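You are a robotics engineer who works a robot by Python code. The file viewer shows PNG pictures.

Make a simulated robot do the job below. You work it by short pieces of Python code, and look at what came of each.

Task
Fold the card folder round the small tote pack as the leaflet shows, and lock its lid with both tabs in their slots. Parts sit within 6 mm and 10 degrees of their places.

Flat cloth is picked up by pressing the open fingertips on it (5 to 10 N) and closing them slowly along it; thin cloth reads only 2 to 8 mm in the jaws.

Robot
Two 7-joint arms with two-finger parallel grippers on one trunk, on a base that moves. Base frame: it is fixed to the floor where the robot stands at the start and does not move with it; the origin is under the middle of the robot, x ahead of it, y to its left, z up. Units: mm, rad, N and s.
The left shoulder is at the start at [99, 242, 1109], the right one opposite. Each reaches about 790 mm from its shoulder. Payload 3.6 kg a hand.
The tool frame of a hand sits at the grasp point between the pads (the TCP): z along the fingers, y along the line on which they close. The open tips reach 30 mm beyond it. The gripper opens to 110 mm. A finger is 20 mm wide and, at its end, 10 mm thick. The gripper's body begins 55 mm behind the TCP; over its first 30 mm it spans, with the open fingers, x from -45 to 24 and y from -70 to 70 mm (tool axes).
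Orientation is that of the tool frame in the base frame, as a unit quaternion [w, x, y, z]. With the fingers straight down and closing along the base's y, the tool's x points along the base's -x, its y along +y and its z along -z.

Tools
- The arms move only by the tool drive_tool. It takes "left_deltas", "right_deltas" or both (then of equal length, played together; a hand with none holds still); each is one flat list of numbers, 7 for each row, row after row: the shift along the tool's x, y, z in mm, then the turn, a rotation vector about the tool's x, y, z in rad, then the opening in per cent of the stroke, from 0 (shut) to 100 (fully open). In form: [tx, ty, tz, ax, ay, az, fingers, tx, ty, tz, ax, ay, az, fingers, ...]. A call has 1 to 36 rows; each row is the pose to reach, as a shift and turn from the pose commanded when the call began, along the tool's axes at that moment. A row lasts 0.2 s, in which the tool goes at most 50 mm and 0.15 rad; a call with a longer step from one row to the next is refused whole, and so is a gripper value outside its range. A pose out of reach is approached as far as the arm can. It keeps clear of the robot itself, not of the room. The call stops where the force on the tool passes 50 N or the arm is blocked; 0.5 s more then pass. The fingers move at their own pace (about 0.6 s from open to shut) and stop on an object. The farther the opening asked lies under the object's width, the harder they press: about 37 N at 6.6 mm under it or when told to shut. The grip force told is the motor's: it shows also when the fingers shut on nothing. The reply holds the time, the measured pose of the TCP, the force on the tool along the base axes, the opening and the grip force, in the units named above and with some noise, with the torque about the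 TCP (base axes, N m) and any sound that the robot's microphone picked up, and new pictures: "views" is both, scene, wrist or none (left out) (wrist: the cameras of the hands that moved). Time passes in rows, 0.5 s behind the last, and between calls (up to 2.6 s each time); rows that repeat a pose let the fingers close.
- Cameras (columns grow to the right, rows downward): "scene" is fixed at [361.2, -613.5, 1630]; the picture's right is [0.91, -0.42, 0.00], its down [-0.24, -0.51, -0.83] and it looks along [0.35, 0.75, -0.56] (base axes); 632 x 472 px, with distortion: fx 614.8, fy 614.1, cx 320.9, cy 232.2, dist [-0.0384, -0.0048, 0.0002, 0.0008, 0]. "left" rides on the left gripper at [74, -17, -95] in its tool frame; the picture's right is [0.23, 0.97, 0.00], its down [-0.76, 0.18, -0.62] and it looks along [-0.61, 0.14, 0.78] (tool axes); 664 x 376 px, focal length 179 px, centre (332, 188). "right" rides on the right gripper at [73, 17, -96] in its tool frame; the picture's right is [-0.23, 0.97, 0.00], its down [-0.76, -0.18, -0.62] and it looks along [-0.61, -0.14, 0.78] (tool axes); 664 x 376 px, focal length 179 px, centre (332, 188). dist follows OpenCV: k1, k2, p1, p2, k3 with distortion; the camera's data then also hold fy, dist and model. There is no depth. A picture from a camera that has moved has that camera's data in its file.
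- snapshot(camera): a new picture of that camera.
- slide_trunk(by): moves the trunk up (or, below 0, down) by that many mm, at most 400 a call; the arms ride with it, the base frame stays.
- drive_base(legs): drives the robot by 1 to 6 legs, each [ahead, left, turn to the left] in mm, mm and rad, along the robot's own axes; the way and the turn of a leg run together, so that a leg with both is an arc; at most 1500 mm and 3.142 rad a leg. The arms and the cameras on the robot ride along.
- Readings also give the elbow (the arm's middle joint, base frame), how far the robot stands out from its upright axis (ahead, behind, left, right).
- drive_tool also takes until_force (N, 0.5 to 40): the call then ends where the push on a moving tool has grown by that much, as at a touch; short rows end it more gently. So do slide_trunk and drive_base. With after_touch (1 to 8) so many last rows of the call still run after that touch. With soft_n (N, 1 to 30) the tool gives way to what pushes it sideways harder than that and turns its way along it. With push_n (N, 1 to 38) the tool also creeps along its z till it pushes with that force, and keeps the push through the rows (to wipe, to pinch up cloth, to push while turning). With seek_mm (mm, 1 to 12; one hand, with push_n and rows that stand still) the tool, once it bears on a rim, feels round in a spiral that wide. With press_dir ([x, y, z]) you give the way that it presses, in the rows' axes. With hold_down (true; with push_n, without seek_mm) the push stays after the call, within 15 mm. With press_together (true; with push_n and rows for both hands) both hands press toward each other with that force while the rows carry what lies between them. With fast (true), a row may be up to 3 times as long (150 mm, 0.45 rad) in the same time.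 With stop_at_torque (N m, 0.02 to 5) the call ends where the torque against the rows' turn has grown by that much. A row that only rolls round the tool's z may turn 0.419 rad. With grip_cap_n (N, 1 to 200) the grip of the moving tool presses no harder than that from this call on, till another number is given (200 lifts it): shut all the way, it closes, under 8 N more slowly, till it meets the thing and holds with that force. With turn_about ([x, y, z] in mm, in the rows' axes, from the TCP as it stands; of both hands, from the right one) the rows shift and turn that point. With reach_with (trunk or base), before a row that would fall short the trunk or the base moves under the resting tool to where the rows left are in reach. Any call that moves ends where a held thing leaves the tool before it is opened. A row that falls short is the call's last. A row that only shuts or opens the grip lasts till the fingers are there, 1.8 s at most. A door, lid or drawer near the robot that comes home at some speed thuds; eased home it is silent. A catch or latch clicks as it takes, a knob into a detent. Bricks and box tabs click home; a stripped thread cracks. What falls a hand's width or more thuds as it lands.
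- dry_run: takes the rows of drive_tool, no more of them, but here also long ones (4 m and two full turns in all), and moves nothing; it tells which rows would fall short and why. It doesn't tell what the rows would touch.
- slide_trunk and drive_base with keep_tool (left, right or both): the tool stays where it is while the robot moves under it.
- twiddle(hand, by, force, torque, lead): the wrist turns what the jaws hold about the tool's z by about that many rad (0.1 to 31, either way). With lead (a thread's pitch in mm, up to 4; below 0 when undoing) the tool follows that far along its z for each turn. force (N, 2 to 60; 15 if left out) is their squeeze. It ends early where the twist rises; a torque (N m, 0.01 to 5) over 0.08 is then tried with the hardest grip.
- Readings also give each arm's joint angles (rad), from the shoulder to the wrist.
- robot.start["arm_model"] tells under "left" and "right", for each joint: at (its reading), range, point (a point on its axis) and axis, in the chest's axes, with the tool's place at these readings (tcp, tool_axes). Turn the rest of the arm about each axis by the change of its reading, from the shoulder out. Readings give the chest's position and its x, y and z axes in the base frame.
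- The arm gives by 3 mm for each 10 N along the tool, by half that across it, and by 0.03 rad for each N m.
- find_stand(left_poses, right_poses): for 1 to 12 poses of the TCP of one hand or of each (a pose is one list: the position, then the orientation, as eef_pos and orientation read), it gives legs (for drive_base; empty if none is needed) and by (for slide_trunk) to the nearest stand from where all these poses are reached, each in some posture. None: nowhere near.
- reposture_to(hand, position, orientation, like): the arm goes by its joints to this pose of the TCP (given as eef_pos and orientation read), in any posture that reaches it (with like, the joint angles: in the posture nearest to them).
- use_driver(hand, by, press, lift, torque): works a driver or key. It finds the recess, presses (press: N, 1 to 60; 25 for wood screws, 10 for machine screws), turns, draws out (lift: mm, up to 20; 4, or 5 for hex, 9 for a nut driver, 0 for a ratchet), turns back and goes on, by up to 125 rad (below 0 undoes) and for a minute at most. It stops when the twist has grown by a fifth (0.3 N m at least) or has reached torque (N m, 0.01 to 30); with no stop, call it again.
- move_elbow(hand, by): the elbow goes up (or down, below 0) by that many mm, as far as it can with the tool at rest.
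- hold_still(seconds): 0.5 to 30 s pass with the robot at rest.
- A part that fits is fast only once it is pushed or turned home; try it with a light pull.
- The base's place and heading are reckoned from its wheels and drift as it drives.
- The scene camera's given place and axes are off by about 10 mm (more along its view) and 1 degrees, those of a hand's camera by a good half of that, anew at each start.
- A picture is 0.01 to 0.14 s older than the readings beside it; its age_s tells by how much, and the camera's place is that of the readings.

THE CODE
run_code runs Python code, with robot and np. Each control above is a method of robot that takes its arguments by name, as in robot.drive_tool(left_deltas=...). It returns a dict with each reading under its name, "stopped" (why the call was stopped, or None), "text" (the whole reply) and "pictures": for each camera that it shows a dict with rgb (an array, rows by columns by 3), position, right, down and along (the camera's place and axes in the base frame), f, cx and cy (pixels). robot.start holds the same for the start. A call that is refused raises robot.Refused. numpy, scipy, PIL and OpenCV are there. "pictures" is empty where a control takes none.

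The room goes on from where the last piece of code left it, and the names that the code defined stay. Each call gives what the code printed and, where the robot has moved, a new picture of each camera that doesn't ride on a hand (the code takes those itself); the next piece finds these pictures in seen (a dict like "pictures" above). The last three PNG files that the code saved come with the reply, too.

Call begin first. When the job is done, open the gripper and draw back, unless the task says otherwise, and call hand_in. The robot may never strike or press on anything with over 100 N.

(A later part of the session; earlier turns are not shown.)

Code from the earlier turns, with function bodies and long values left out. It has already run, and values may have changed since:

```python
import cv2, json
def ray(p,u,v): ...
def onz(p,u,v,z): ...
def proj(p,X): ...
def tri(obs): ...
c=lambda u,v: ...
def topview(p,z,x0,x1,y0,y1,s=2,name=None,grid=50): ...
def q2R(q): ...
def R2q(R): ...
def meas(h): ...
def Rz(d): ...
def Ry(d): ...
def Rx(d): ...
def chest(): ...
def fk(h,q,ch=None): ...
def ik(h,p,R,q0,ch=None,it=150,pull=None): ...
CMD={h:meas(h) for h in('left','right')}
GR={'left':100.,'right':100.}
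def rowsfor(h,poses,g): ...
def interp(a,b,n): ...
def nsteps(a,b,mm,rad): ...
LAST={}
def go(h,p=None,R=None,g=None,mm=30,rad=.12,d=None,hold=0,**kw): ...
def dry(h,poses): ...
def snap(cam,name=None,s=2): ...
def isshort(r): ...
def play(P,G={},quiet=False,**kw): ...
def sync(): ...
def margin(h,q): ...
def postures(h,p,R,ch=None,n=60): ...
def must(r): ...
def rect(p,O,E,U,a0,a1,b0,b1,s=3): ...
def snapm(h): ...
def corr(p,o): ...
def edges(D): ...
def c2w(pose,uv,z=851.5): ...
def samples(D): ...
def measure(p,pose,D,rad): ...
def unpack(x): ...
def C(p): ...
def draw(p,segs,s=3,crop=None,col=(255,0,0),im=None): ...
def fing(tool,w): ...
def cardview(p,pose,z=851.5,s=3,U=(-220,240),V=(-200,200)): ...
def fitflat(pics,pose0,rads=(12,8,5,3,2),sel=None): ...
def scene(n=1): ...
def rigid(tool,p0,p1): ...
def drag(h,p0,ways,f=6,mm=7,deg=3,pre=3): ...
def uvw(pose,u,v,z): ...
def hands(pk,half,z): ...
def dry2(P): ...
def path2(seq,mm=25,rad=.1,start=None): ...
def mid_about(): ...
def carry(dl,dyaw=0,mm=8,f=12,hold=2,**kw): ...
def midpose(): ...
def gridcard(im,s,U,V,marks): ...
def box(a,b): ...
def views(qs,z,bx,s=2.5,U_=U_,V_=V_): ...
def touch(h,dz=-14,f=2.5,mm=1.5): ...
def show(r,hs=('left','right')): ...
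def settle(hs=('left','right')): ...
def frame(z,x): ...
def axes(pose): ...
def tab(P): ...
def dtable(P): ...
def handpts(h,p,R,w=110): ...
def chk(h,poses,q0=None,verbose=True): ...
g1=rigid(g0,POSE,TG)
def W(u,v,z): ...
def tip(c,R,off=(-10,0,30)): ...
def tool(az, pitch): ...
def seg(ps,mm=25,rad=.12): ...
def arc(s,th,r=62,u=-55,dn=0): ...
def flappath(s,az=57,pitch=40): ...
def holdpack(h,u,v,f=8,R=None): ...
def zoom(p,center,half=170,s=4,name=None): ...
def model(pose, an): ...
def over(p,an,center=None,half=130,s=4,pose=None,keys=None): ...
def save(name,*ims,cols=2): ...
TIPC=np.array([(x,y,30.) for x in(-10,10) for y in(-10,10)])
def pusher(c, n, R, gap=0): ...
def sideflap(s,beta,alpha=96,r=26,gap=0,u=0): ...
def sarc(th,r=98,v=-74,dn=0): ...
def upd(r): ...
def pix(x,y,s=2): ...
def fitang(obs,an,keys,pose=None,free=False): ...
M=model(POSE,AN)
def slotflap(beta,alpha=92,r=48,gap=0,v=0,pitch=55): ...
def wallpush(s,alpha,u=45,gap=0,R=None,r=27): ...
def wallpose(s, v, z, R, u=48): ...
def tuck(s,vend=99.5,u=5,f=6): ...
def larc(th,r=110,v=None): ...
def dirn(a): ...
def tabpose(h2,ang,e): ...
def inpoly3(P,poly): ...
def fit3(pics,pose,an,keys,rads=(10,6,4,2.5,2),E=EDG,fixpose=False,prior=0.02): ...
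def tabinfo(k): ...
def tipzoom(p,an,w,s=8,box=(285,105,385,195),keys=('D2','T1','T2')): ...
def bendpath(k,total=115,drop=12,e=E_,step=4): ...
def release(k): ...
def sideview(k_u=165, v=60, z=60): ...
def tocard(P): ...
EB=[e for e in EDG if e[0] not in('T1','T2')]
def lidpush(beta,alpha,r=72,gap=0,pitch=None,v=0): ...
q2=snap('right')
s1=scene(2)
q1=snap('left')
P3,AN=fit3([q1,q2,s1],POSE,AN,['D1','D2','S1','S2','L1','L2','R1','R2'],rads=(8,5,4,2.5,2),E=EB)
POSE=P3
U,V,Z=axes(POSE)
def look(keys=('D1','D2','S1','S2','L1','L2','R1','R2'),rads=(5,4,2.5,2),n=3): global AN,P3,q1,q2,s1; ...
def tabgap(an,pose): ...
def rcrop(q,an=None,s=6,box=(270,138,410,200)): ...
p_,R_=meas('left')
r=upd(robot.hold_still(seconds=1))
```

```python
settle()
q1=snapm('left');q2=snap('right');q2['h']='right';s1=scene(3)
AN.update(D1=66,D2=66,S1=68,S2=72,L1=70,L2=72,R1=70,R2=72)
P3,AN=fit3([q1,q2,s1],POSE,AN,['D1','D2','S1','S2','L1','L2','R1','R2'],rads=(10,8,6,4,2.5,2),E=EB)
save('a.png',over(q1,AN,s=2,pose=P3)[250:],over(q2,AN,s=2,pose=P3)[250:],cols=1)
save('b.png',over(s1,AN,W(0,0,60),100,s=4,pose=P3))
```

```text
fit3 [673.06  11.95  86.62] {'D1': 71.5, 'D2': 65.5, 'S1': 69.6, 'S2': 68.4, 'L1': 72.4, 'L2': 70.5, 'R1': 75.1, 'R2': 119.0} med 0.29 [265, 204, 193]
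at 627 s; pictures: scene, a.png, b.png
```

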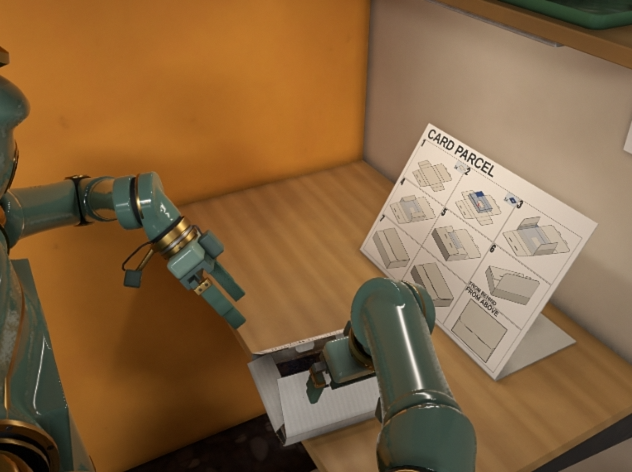

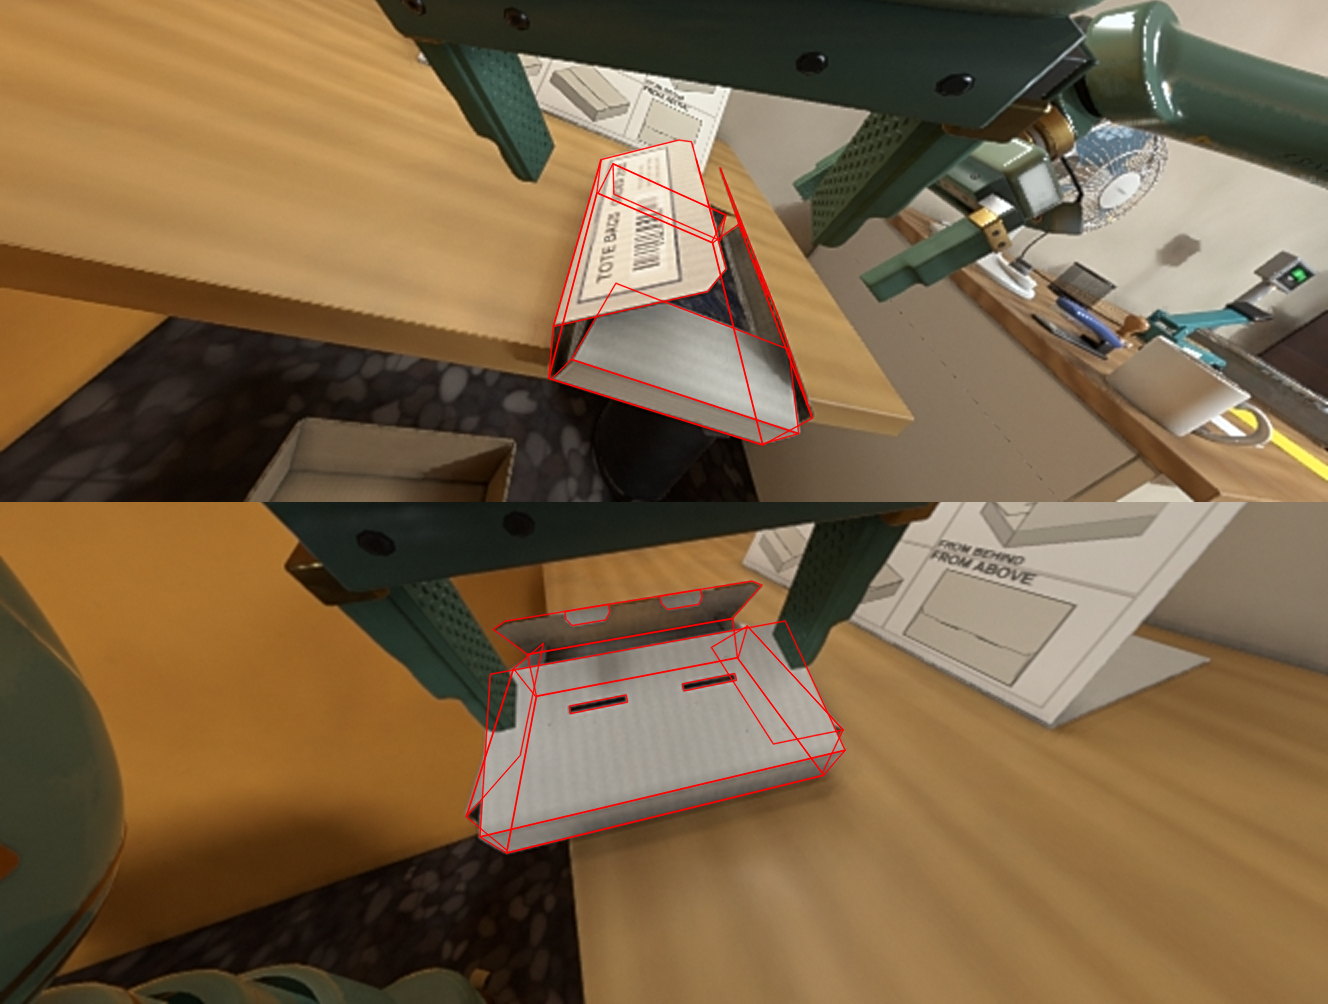

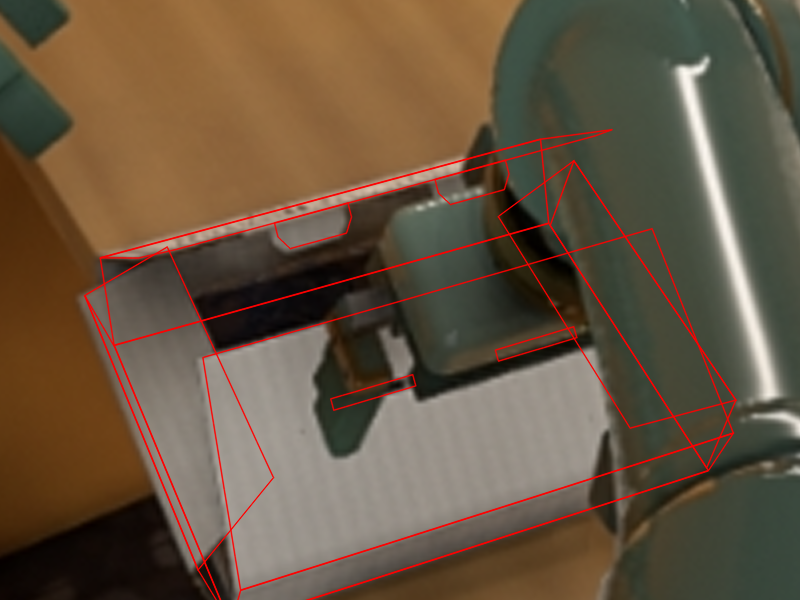

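```python
POSE=P3;U,V,Z=axes(POSE);AN.update(R1=72,R2=71)
def endpose(s,alpha,beta,depth,sx=1,v=0):
    # s=+1 lid, s=-1 slotted flap; fingertips 'depth' mm in from the free end
    hw,L=(40.5,96.1) if s>0 else (38.5,81.8)
    d=lambda a: s*U*np.cos(np.radians(a))+Z*np.sin(np.radians(a))
    h1=W(s*73.8,v,1)+hw*d(alpha)
    return (h1+(L-depth+30)*d(beta),frame(-d(beta),sx*V))
a0,g0_=AN['D1'],AN['D2']
def overpath(s,a0,g0,a1,g1,depth,sx,n=22):
    return [endpose(s,a,a+g,depth,sx) for a,g in zip(np.interp(np.linspace(0,1,n),[0,.8,1],[a0,a1+2,a1]),np.interp(np.linspace(0,1,n),[0,.15,1],[g0,g0+3,g1]))]
for sx in(1,-1):
    pre=endpose(1,a0,a0+g0_,-25,sx)
    pa=seg([CMD['right'],(W(-70,0,185),CMD['right'][1]),(pre[0]+25*Z-25*U,pre[1]),pre],30,.2);OP=overpath(1,a0,g0_,6,122,18,sx)
    chk('right',pa+OP);dry('right',pa+OP[::3])
```

```text
right err 0.3 margin 0.35 clear arm/hand/wall [127.  91. 559.] q [ 1.96  0.21 -2.17  1.52  2.39 -0.51  1.11] elbow [ 560. -288. 1226.]
every row is in reach
right err 0.1 margin 0.59 clear arm/hand/wall [127.  91. 556.] q [ 1.54  0.33 -1.57  1.52  1.86 -1.01 -1.63] elbow [ 555. -322. 1114.]
every row is in reach
at 627 s; pictures: scene
```

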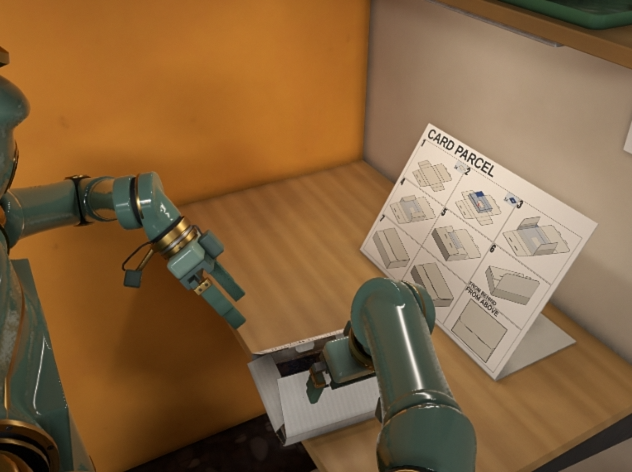

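```python
sx=1;pre=endpose(1,a0,a0+g0_,-25,sx)
pa=seg([CMD['right'],(W(-70,0,185),CMD['right'][1]),(pre[0]+25*Z-25*U,pre[1]),pre]);OP=overpath(1,a0,g0_,6,122,18,sx)
play({'right':pa+[pre]*2},{'right':24},quiet=True);settle(['right'])
play({'right':seg([CMD['right'],pre,OP[0]],mm=4)+[OP[0]]*2},until_force=3)
look(keys=None,n=1)
save('a.png',over(q1,AN,s=2)[250:],cv2.resize(q2['rgb'],None,fx=2,fy=2,interpolation=cv2.INTER_CUBIC)[::-1,::-1][250:],cols=1)
```

```text
t635.1 stop=
 right p=[672.4, 20.8, 962.5] F=[0.06, -0.12, -0.18] w=26.4 g=0.1
at 635 s; pictures: scene, a.png
```

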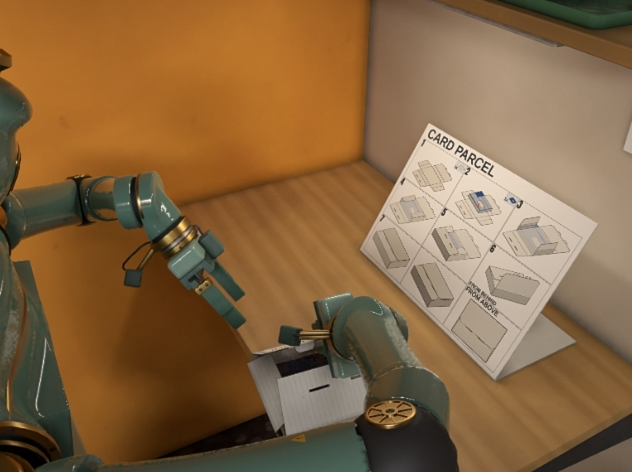

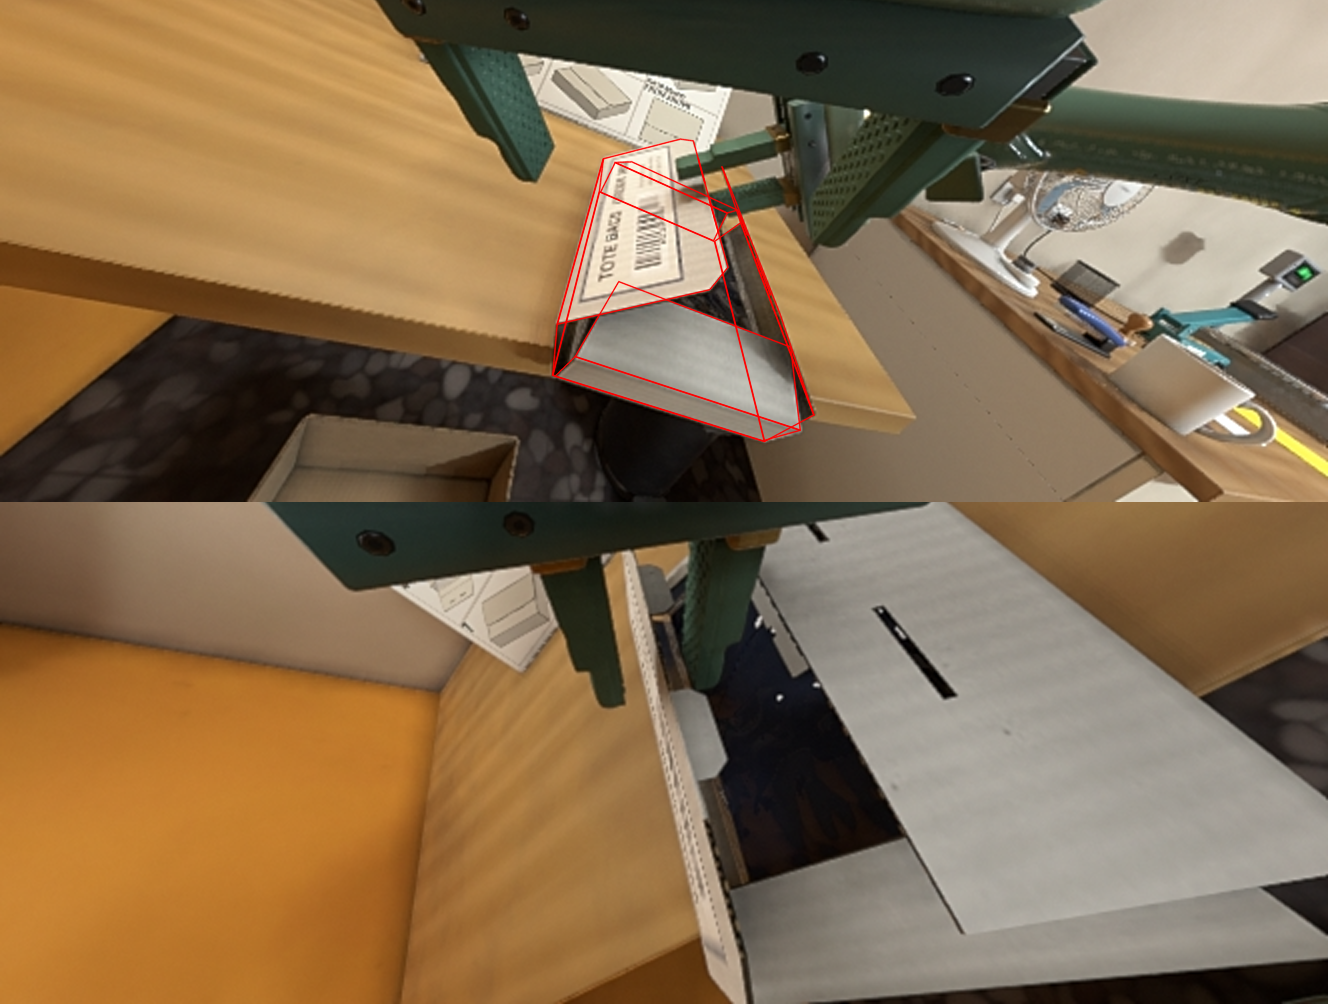

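```python
r=play({'right':[OP[0]]*6},{'right':0},grip_cap_n=35)
assert .5<r['right_grip_width']<3
r=play({'right':OP[1:11]+[OP[10]]*3},until_force=8)
look(keys=None,n=1)
an=dict(AN,D1=np.interp(10/21,[0,.8,1],[a0,8,6]),D2=np.interp(10/21,[0,.15,1],[g0_,g0_+3,122]));print(an['D1'],an['D2'])
save('a.png',over(q1,an,W(0,80,40),110,s=4),over(s1,an,W(0,0,50),90,s=4))
```

```text
t636.7 stop=
 right p=[672.4, 20.8, 963.3] F=[-0.36, -0.22, 0.26] w=1.1 g=36.5
t639.7 stop=
 right p=[675.0, 62.4, 965.2] F=[0.05, -0.49, 2.38] w=1.1 g=36.4
33.702380952380956 89.03081232492997
at 640 s; pictures: scene, a.png
```

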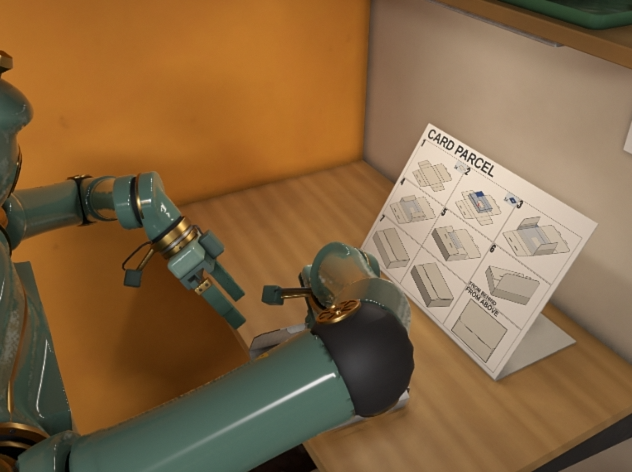

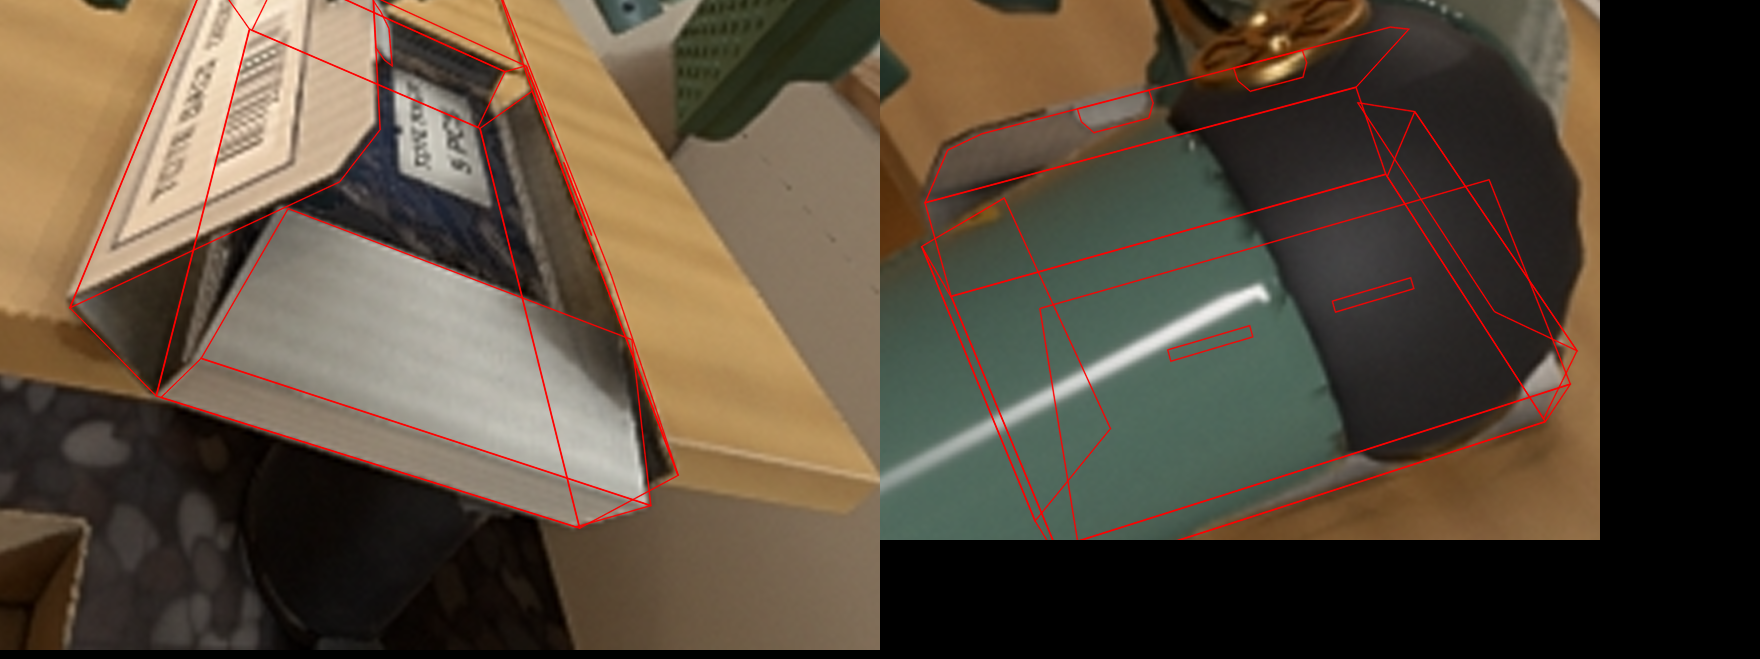

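```python
r=play({'right':OP[11:]+[OP[-1]]*4},until_force=8)
look(keys=None,n=1)
P3,an=fit3([q1,q2],POSE,dict(AN,D1=7,D2=120),['D1','D2'],rads=(5,4,2.5,2),E=EB)
save('a.png',over(q1,an,W(30,80,40),120,s=4,pose=P3))
```

```text
t642.9 stop=
 right p=[675.7, 60.0, 941.6] F=[-0.84, 0.53, 3.51] w=1.1 g=36.7
fit3 [671.75  14.51  86.64] {'D1': 13.6, 'D2': 114.0} med 0.53 [307, 51]
at 643 s; pictures: scene, a.png
```

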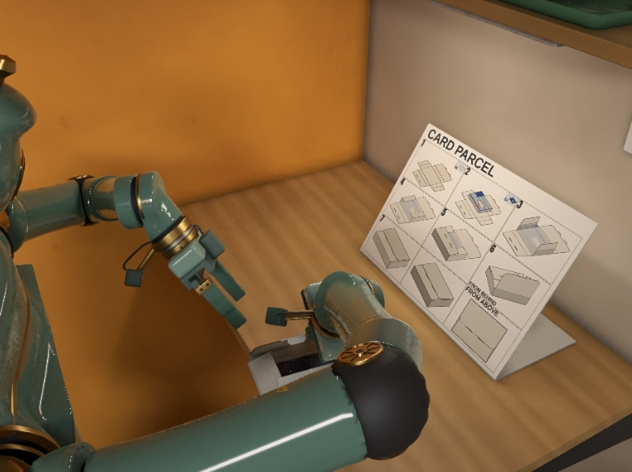

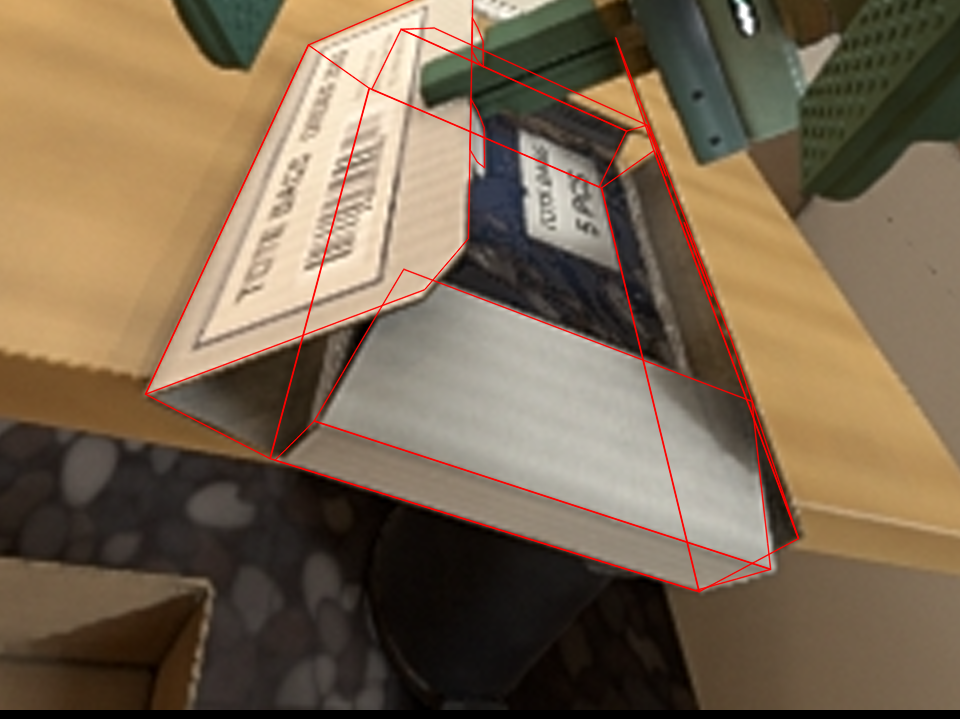

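```python
POSE=np.r_[(POSE[:2]+P3[:2])/2,P3[2]];U,V,Z=axes(POSE)
e1=endpose(1,2,132,18,sx)
r=play({'right':interp(CMD['right'],e1,6)+[e1]*4},until_force=6)
look(keys=None,n=1)
P3,an=fit3([q1,q2],POSE,dict(AN,D1=9,D2=122),['D1','D2'],rads=(5,4,2.5,2),E=EB)
imA=over(q1,an,W(30,80,40),110,s=3,pose=P3)
rel=endpose(1,29,29+99,18,sx)
play({'right':interp(CMD['right'],rel,8)+[rel]*3})
play({'right':[rel]*4},{'right':26},quiet=True)
go('right',d=-48*rel[1][:,2],mm=8,quiet=True)
go('right',W(-120,0,190),quiet=True)
look(keys=None,n=2)
P3,AN=fit3([q1,q2,s1],P3,dict(AN,D1=29,D2=98),['D1','D2','S1','S2'],rads=(8,5,4,2.5,2),E=EB)
save('a.png',imA,over(q1,AN,W(30,80,40),110,s=3,pose=P3))
```

```text
t645.1 stop=
 right p=[673.3, 56.8, 933.5] F=[0.03, -1.26, 3.57] w=1.1 g=36.9
fit3 [673.03  15.06  86.66] {'D1': 5.5, 'D2': 126.7} med 0.37 [260, 70]
t647.4 stop=
 right p=[674.7, 57.9, 955.2] F=[-0.65, -0.31, 0.01] w=1.1 g=36.5
fit3 [673.23  13.23  86.42] {'D1': 26.2, 'D2': 89.8, 'S1': 71.0, 'S2': 66.0} med 0.51 [341, 196, 223]
at 652 s; pictures: scene, a.png
```

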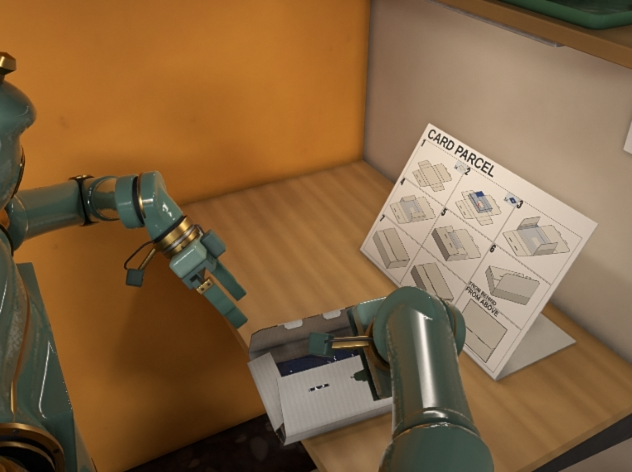

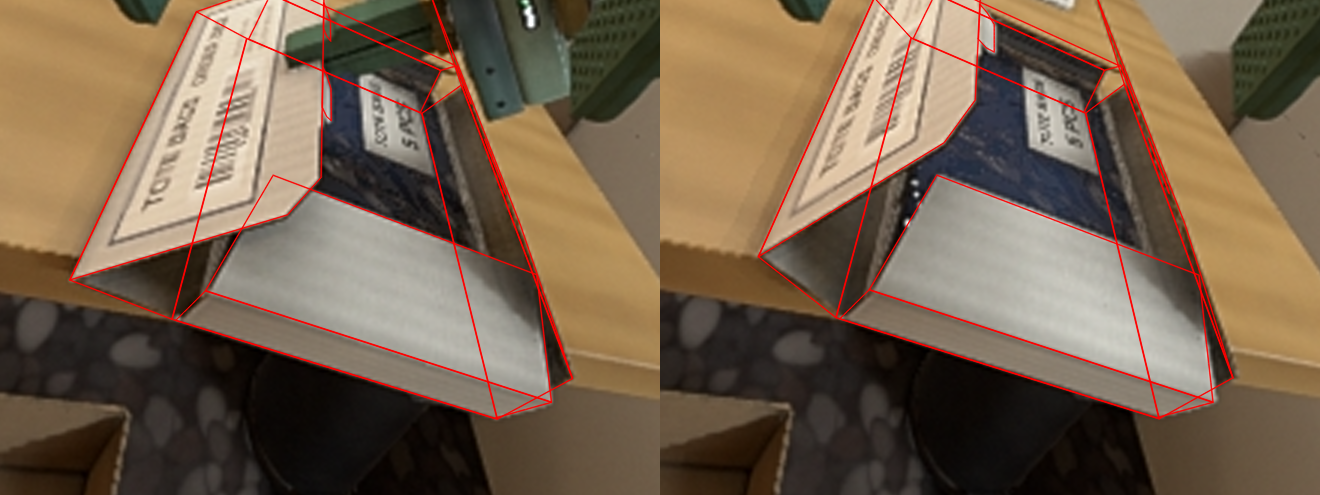

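```python
POSE=P3;U,V,Z=axes(POSE)
go('right',W(-150,130,170),tool(-50,65),g=100,quiet=True)
ds=lambda a:-U*np.cos(np.radians(a))+Z*np.sin(np.radians(a))
M=model(POSE,AN);end=(M['S2'][1]+M['S2'][2])/2;print(tocard(end),tocard(M['T1'][2]),tocard(M['D2'][2]))
Rs=frame(-ds(118),V)
S0=(end+ds(118)*(30-14)-2*ds(208),Rs);pre=(S0[0]+45*ds(118),Rs)
g1=endpose(-1,61,118,18,1)
OP=[endpose(-1,a,a+g,18,1) for a,g in zip(np.interp(np.linspace(0,1,24),[0,.7,1],[61,8,2]),np.interp(np.linspace(0,1,24),[0,.25,.7,1],[57,68,106,129]))]
pa=seg([CMD['left'],(pre[0]+30*Z+30*V,Rs),pre]);chk('left',pa+[S0,g1]+OP);dry('left',pa+[S0,g1]+OP[::3])
def bodyclear(poses,an):
    M=model(POSE,an);P=np.vstack([np.linspace(v[i],v[(i+1)%len(v)],12) for k,v in M.items() if k in('D2','T1','T2') for i in range(len(v))]);out=[]
    for p_,R_ in poses:
        L=(P-p_)@R_;ds_=[]
        for lo,hi in(([-45,-70,-85],[24,70,-55]),([-45,-64,-110],[24,64,-85]),([-45,-45,-200],[45,45,-110]),([55,-40,-118],[95,5,-72])):
            d=np.maximum(np.array(lo)-L,L-np.array(hi));ds_.append((np.linalg.norm(np.maximum(d,0),axis=1)+np.minimum(d.max(1),0)).min())
        out.append(min(ds_))
    return np.round(out)
print(bodyclear([pre,S0,g1]+OP,AN))
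```

```text
t654.3 stop=
 right p=[537.1, -127.2, 1018.8] F=[-0.3, -0.2, -0.1] w=110.1 g=0.2
 !! right hand out of reach, approached as far as the arm can: row 8 (row 8: joint 4 at its end (1 is at the shoulder); short by 5.0 mm and 0.035 rad)
Traceback (most recent call last):
  File "code103", line 3, in <module>
    go('right',W(-150,130,170),tool(-50,65),g=100,quiet=True)
    ~~^^^^^^^^^^^^^^^^^^^^^^^^^^^^^^^^^^^^^^^^^^^^^^^^^^^^^^^
  File "code5", line 75, in go
    return play({h:interp(a,b,nsteps(a,b,mm,rad))+[b]*hold},{} if g is None else {h:g},**kw)
  File "code8", line 28, in play
    if short: raise RuntimeError('short')
              ^^^^^^^^^^^^^^^^^^^^^^^^^^^
RuntimeError: short
at 654 s; pictures: scene
```

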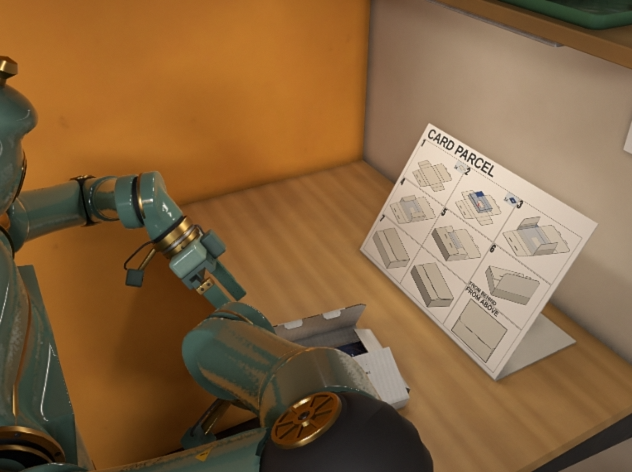

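```python
settle()
ds=lambda a:-U*np.cos(np.radians(a))+Z*np.sin(np.radians(a))
M=model(POSE,AN);end=(M['S2'][1]+M['S2'][2])/2;print(tocard(end),tocard(M['T1'][2]),tocard(M['D2'][2]))
Rs=frame(-ds(118),V)
S0=(end+ds(118)*(30-14)-2*ds(208),Rs);pre=(S0[0]+45*ds(118),Rs)
g1=endpose(-1,61,118,18,1)
OP=[endpose(-1,a,a+g,18,1) for a,g in zip(np.interp(np.linspace(0,1,24),[0,.7,1],[61,8,2]),np.interp(np.linspace(0,1,24),[0,.25,.7,1],[57,68,106,129]))]
pa=seg([CMD['left'],(pre[0]+30*Z+30*V,Rs),pre]);chk('left',pa+[S0,g1]+OP);dry('left',pa+[S0,g1]+OP[::3])
def bodyclear(poses,an):
    M=model(POSE,an);P=np.vstack([np.linspace(v[i],v[(i+1)%len(v)],12) for k,v in M.items() if k in('D2','T1','T2') for i in range(len(v))]);out=[]
    for p_,R_ in poses:
        L=(P-p_)@R_;ds_=[]
        for lo,hi in(([-45,-70,-85],[24,70,-55]),([-45,-64,-110],[24,64,-85]),([-45,-45,-200],[45,45,-110]),([55,-40,-118],[95,5,-72])):
            d=np.maximum(np.array(lo)-L,L-np.array(hi));ds_.append((np.linalg.norm(np.maximum(d,0),axis=1)+np.minimum(d.max(1),0)).min())
        out.append(min(ds_))
    return np.round(out)
print(bodyclear(pa,AN),bodyclear([pre,S0,g1]+OP,AN))
```

```text
[[-26.51   0.    93.19]] [[ 58.22  44.3  100.69]] [[ 68.01  86.8  105.26]]
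left err 0.1 margin 0.12 clear arm/hand/wall [106.  69. 168.] q [ 1.12  0.24 -0.95  1.47  1.87 -1.62  1.29] elbow [476. 282. 997.]
every row is in reach
[120. 109. 101.  95.  92.  91.  76.  62.] [62. 19. 38. 38. 42. 46. 50. 54. 58. 60. 59. 58. 57. 55. 54. 53. 51. 50.
 49. 47. 41. 34. 26. 18. 11.  5.  0.]
at 655 s; pictures: scene
```

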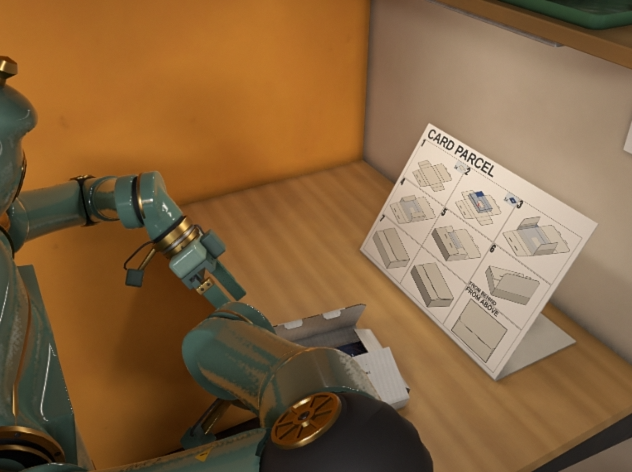

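```python
play({'left':pa+[pre]*2},{'left':28},quiet=True);settle(['left'])
play({'left':seg([CMD['left'],pre,S0],mm=5)},until_force=3,quiet=True)
play({'left':seg([S0,g1],mm=4)+[g1]*2},until_force=3)
r=play({'left':[g1]*6},{'left':0},grip_cap_n=35)
assert .5<r['left_grip_width']<3
r=play({'left':OP[1:19]+[OP[18]]*3},until_force=8)
look(keys=None,n=1)
P3,an=fit3([q1,q2,s1],POSE,dict(AN,S1=10,S2=108),['S1','S2','D1','D2'],rads=(6,4,2.5,2),E=EB)
save('a.png',over(q2,an,s=2,pose=P3)[250:],over(q1,an,s=2,pose=P3)[250:],cols=1)
```

```text
t662.0 stop=
 left p=[669.3, -34.1, 967.4] F=[0.39, -0.44, 0.16] w=31.1 g=0.0
t663.6 stop=
 left p=[667.8, -34.6, 966.9] F=[0.05, -0.56, 0.01] w=1.0 g=37.2
t668.0 stop=
 left p=[668.1, -53.1, 938.1] F=[0.31, 0.17, 3.15] w=1.0 g=36.7
fit3 [672.48  12.99  86.31] {'S1': 7.9, 'S2': 110.2, 'D1': 21.9, 'D2': 93.3} med 0.42 [39, 250, 122]
at 668 s; pictures: scene, a.png
```

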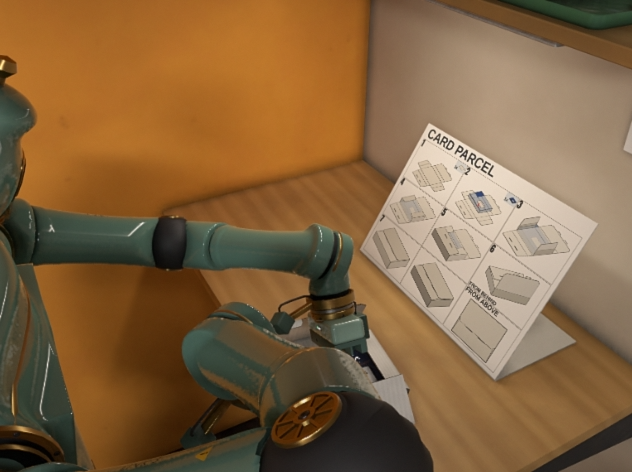

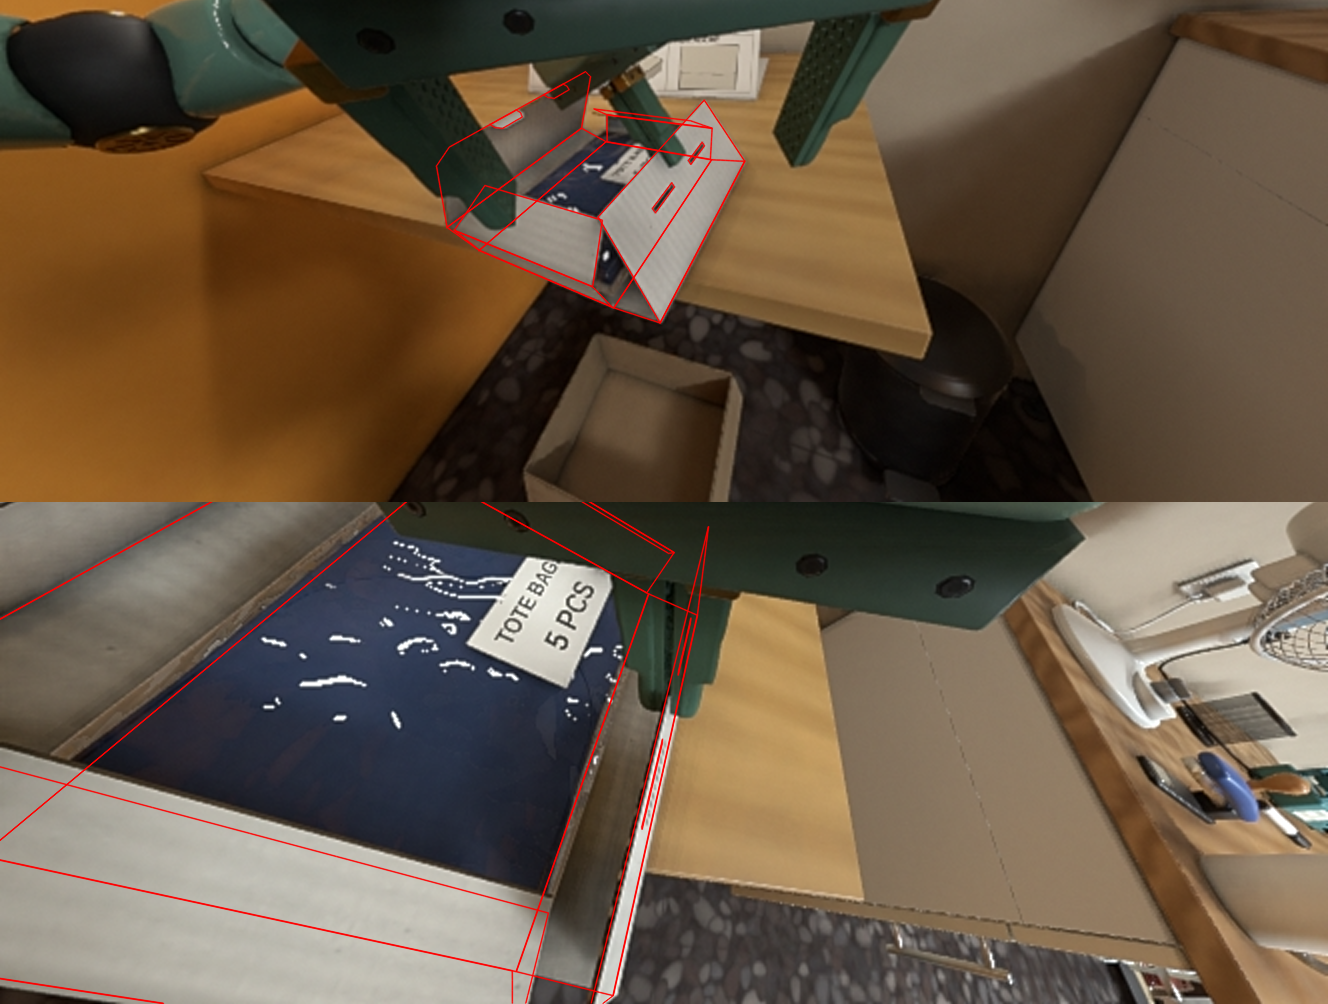

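```python
r=play({'left':OP[19:]+[OP[-1]]*5},until_force=6)
look(keys=None,n=1)
P3,an=fit3([q1,q2,s1],P3,dict(an,S1=4,S2=126),['S1','S2','D1','D2'],rads=(6,4,2.5,2),E=EB)
imA=over(q2,an,W(-30,50,50),90,s=3.6,pose=P3)
rel=endpose(-1,25,25+92,18,1)
play({'left':interp(CMD['left'],rel,9)+[rel]*3})
play({'left':[rel]*4},{'left':26},quiet=True)
go('left',d=-50*rel[1][:,2],mm=8,quiet=True)
go('left',W(-20,-10,200),tool(-90,85),g=100,quiet=True)
look(keys=None,n=2)
P3,AN=fit3([q1,q2,s1],P3,dict(AN,S1=25,S2=92,D1=24,D2=91),['D1','D2','S1','S2','L1','L2','R1','R2'],rads=(8,5,4,2.5,2),E=EB)
save('a.png',imA,over(q2,AN,W(-30,50,50),90,s=3.6,pose=P3))
save('b.png',over(q1,AN,s=2,pose=P3)[250:])
```

```text
t670.2 stop=
 left p=[669.7, -38.1, 925.2] F=[1.44, 0.71, 3.79] w=1.0 g=36.9
fit3 [672.42   8.44  86.19] {'S1': 9.3, 'S2': 125.5, 'D1': 21.1, 'D2': 93.1} med 0.67 [23, 208, 116]
t672.7 stop=
 left p=[667.7, -51.6, 950.8] F=[0.09, 0.01, -0.43] w=1.0 g=36.7
fit3 [673.01  13.69  86.06] {'D1': 26.1, 'D2': 90.4, 'S1': 24.5, 'S2': 88.7, 'L1': 72.5, 'L2': 79.8, 'R1': 75.4, 'R2': 74.7} med 0.39 [262, 316, 125]
at 677 s; pictures: scene, a.png, b.png
```

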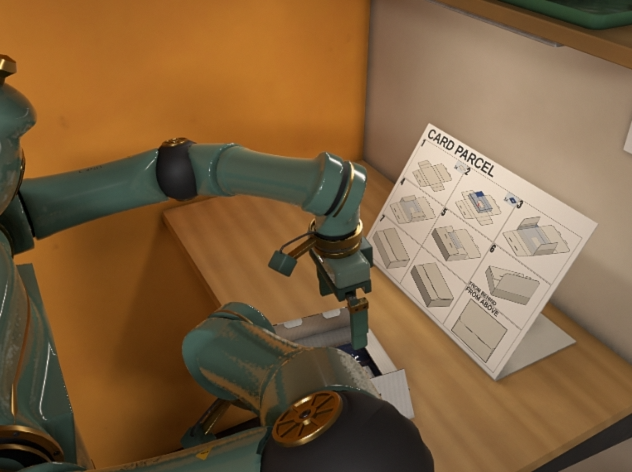

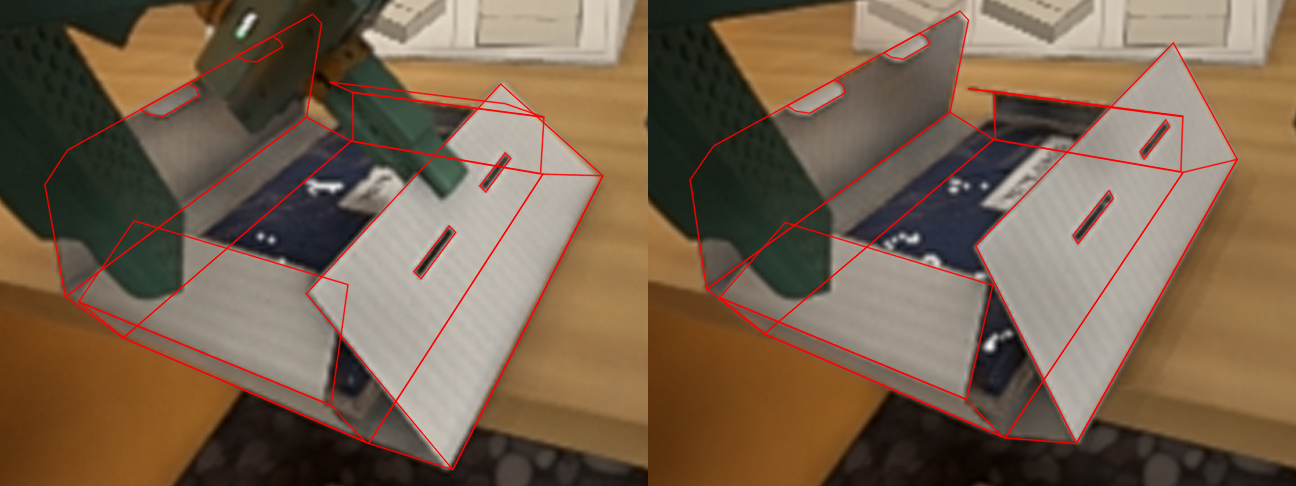

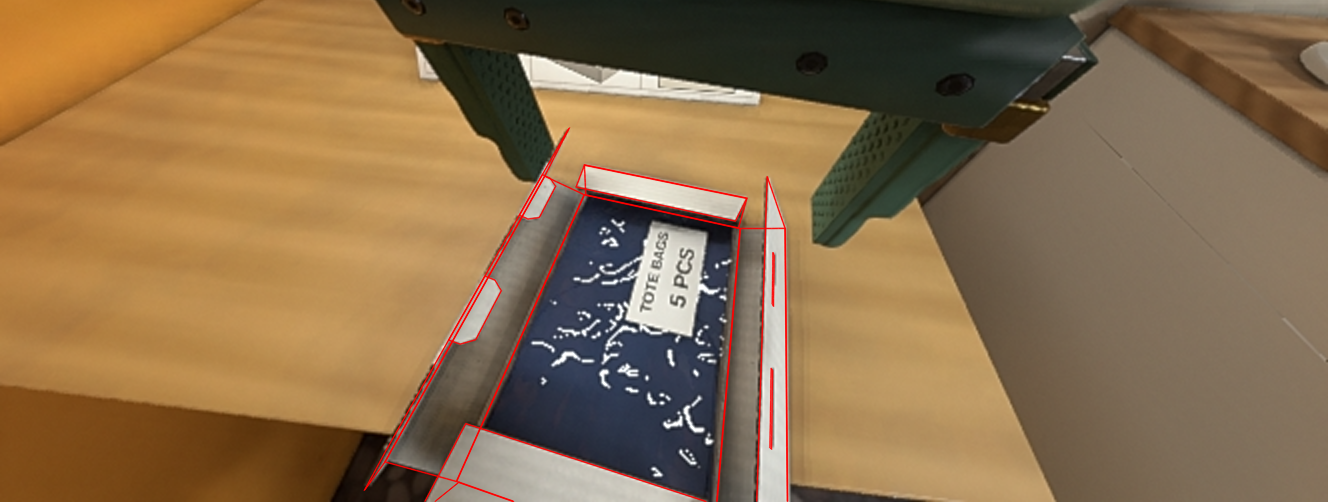

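```python
POSE=P3;U,V,Z=axes(POSE)
save('a.png',*views([q1,q2],879,box(62.3,86)+[((-2,46),(-2,-80))],s=2.6))
```

```text
at 677 s; pictures: a.png
```

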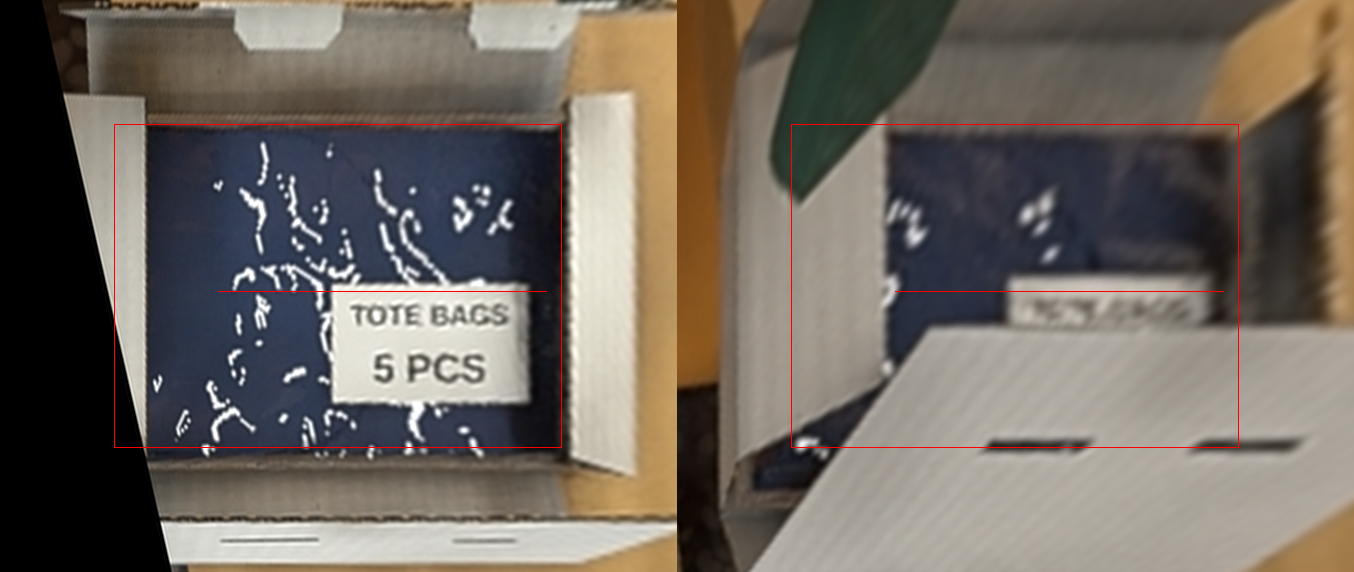

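```python
def ridge(s,alpha,pitch=72,gap=0,v=0,below=7.5):
    hw=40.5 if s>0 else 38.5;R=tool(180 if s>0 else 0,pitch);e=s*U
    a=np.radians(alpha);d=e*np.cos(a)+Z*np.sin(a);nout=e*np.sin(a)-Z*np.cos(a);h0=W(s*73.8,v,1)
    if alpha<pitch: c=h0+hw*d+R[:,0]*(1.2+gap)+R[:,2]*below
    else: c=h0+(hw-below)*d+nout*(1.2+gap)
    return tip(c,R)
go('left',W(28,0,150),tool(180,90),g=0,quiet=True,hold=2);settle(['left'])
go('left',W(28,0,70),quiet=True,mm=12,hold=1);touch('left',-16)
play({'left':[CMD['left']]*4},push_n=9,hold_down=True)
st=ridge(-1,AN['S1'],gap=12,below=6);print(tocard(st[0]+TIPC@st[1].T)[::2])
pa=seg([CMD['right'],(W(-175,20,150),tool(0,68)),(st[0]+35*Z-8*U,st[1])]);RP=[ridge(-1,a,below=np.interp(a,[25,45],[6,7.5])) for a in range(25,95,3)]
chk('right',pa+[st]+RP);dry('right',pa+[st]+RP[::3])
```

```text
t685.5 stop=stopped in row 10 (left hand): the force on the tool changed by as much as 
 left p=[675.0, 41.8, 909.5] F=[-0.1, 0.0, 2.1] w=0.1 g=28.7
t686.5 stop=
 left p=[674.9, 41.4, 909.5] F=[1.47, 1.36, 7.1] w=0.1 g=29.2
 !! left_still pressing with: 9
[[-119.53  -10.      7.18]
 [-138.55  -10.      1.  ]]
right err 0.2 margin 0.05 clear arm/hand/wall [ 87.  75. 714.] q [ 1.96  0.48 -2.12  1.71  2.09 -0.94 -0.11] elbow [ 545. -370. 1213.]
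every row is in reach
at 687 s; pictures: scene
```

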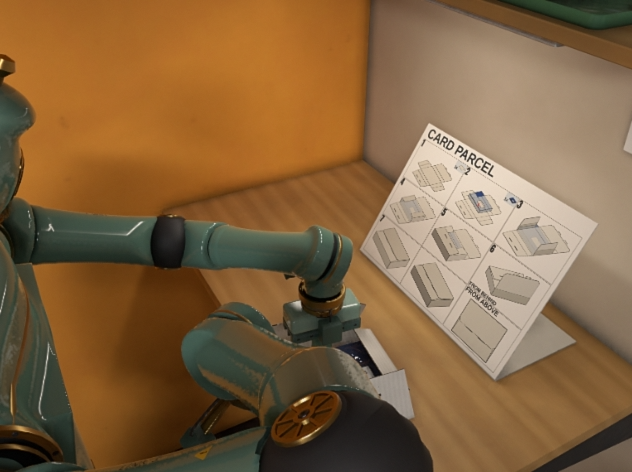

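```python
import inspect
print(POSE,AN)
for h in ('left','right'):
    p,R=meas(h); print(h,p,tocard(p),GR[h]); print(np.round(R,3))
print(len(pa),len(RP))
for p,R in pa+[st]+RP: print(np.round(tocard(p),1), np.round([R[:,2]@U,R[:,2]@V,R[2,2]],3))
```

```text
[673.01  13.69  86.06] {'L1': np.float64(72.5), 'L2': np.float64(79.8), 'R1': np.float64(75.4), 'R2': np.float64(74.7), 'S1': np.float64(24.5), 'S2': np.float64(88.7), 'D1': np.float64(26.1), 'D2': np.float64(90.4), 'T1': 89, 'T2': 89}
left [674.9  41.4 909.5] [[27.77  0.02 59.5 ]] 0.0
[[ 0.07  1.    0.  ]
 [ 1.   -0.07  0.  ]
 [ 0.    0.   -1.  ]]
right [ 536.6 -127.1 1018.9] [[-149.83  126.41  168.9 ]] 100.0
[[-0.74 -0.58  0.33]
 [-0.52  0.81  0.26]
 [-0.42  0.02 -0.91]]
12 24
[[-152.9  112.7  166.4]] [ 0.31 -0.27 -0.91]
[[-156.    99.4  164.1]] [ 0.33 -0.24 -0.91]
[[-159.2   86.2  161.8]] [ 0.35 -0.2  -0.92]
[[-162.4   73.   159.4]] [ 0.36 -0.16 -0.92]
[[-165.5   59.7  157. ]] [ 0.37 -0.12 -0.92]
[[-168.7   46.5  154.7]] [ 0.38 -0.08 -0.92]
[[-171.8   33.2  152.4]] [ 0.38 -0.04 -0.93]
[[-175.   20.  150.]] [ 0.38 -0.   -0.93]
[[-167.8   15.   129.4]] [ 0.36 -0.   -0.93]
[[-160.7   10.   108.8]] [ 0.34 -0.   -0.94]
[[-153.5    5.    88.2]] [ 0.33 -0.   -0.95]
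[[-146.3   -0.    67.6]] [ 0.31 -0.   -0.95]
[[-138.3   -0.    32.6]] [ 0.31 -0.   -0.95]
[[-126.8    0.    36.6]] [ 0.31 -0.   -0.95]
[[-125.8    0.    38.2]] [ 0.31 -0.   -0.95]
[[-124.7    0.    39.8]] [ 0.31 -0.   -0.95]
[[-123.6    0.    41.3]] [ 0.31 -0.   -0.95]
[[-122.3    0.    42.7]] [ 0.31 -0.   -0.95]
[[-121.    0.   44.]] [ 0.31 -0.   -0.95]
[[-119.6    0.    45.3]] [ 0.31 -0.   -0.95]
[[-118.1    0.    46.6]] [ 0.31 -0.   -0.95]
[[-116.7    0.    48. ]] [ 0.31 -0.   -0.95]
[[-115.1    0.    49.3]] [ 0.31 -0.   -0.95]
[[-113.5    0.    50.5]] [ 0.31 -0.   -0.95]
[[-111.8    0.    51.6]] [ 0.31 -0.   -0.95]
[[-110.1    0.    52.6]] [ 0.31 -0.   -0.95]
[[-108.3    0.    53.5]] [ 0.31 -0.   -0.95]
[[-106.4    0.    54.4]] [ 0.31 -0.   -0.95]
[[-104.6    0.    55.1]] [ 0.31 -0.   -0.95]
[[-102.8   -0.    55.7]] [ 0.31 -0.   -0.95]
[[-101.2    0.    56.2]] [ 0.31 -0.   -0.95]
[[-99.7  -0.   56.6]] [ 0.31 -0.   -0.95]
[[-98.1  -0.   57. ]] [ 0.31 -0.   -0.95]
[[-96.5  -0.   57.2]] [ 0.31 -0.   -0.95]
[[-94.9   0.   57.4]] [ 0.31 -0.   -0.95]
[[-93.2   0.   57.5]] [ 0.31 -0.   -0.95]
[[-91.6   0.   57.4]] [ 0.31 -0.   -0.95]
at 687 s; pictures: none, as the robot has not moved
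```

```python
print(TIPC)
s1=scene(2)
save('a.png',zoom(s1,W(0,0,30),half=150,s=4))
```

```text
[[-10. -10.  30.]
 [-10.  10.  30.]
 [ 10. -10.  30.]
 [ 10.  10.  30.]]
at 687 s; pictures: a.png
```

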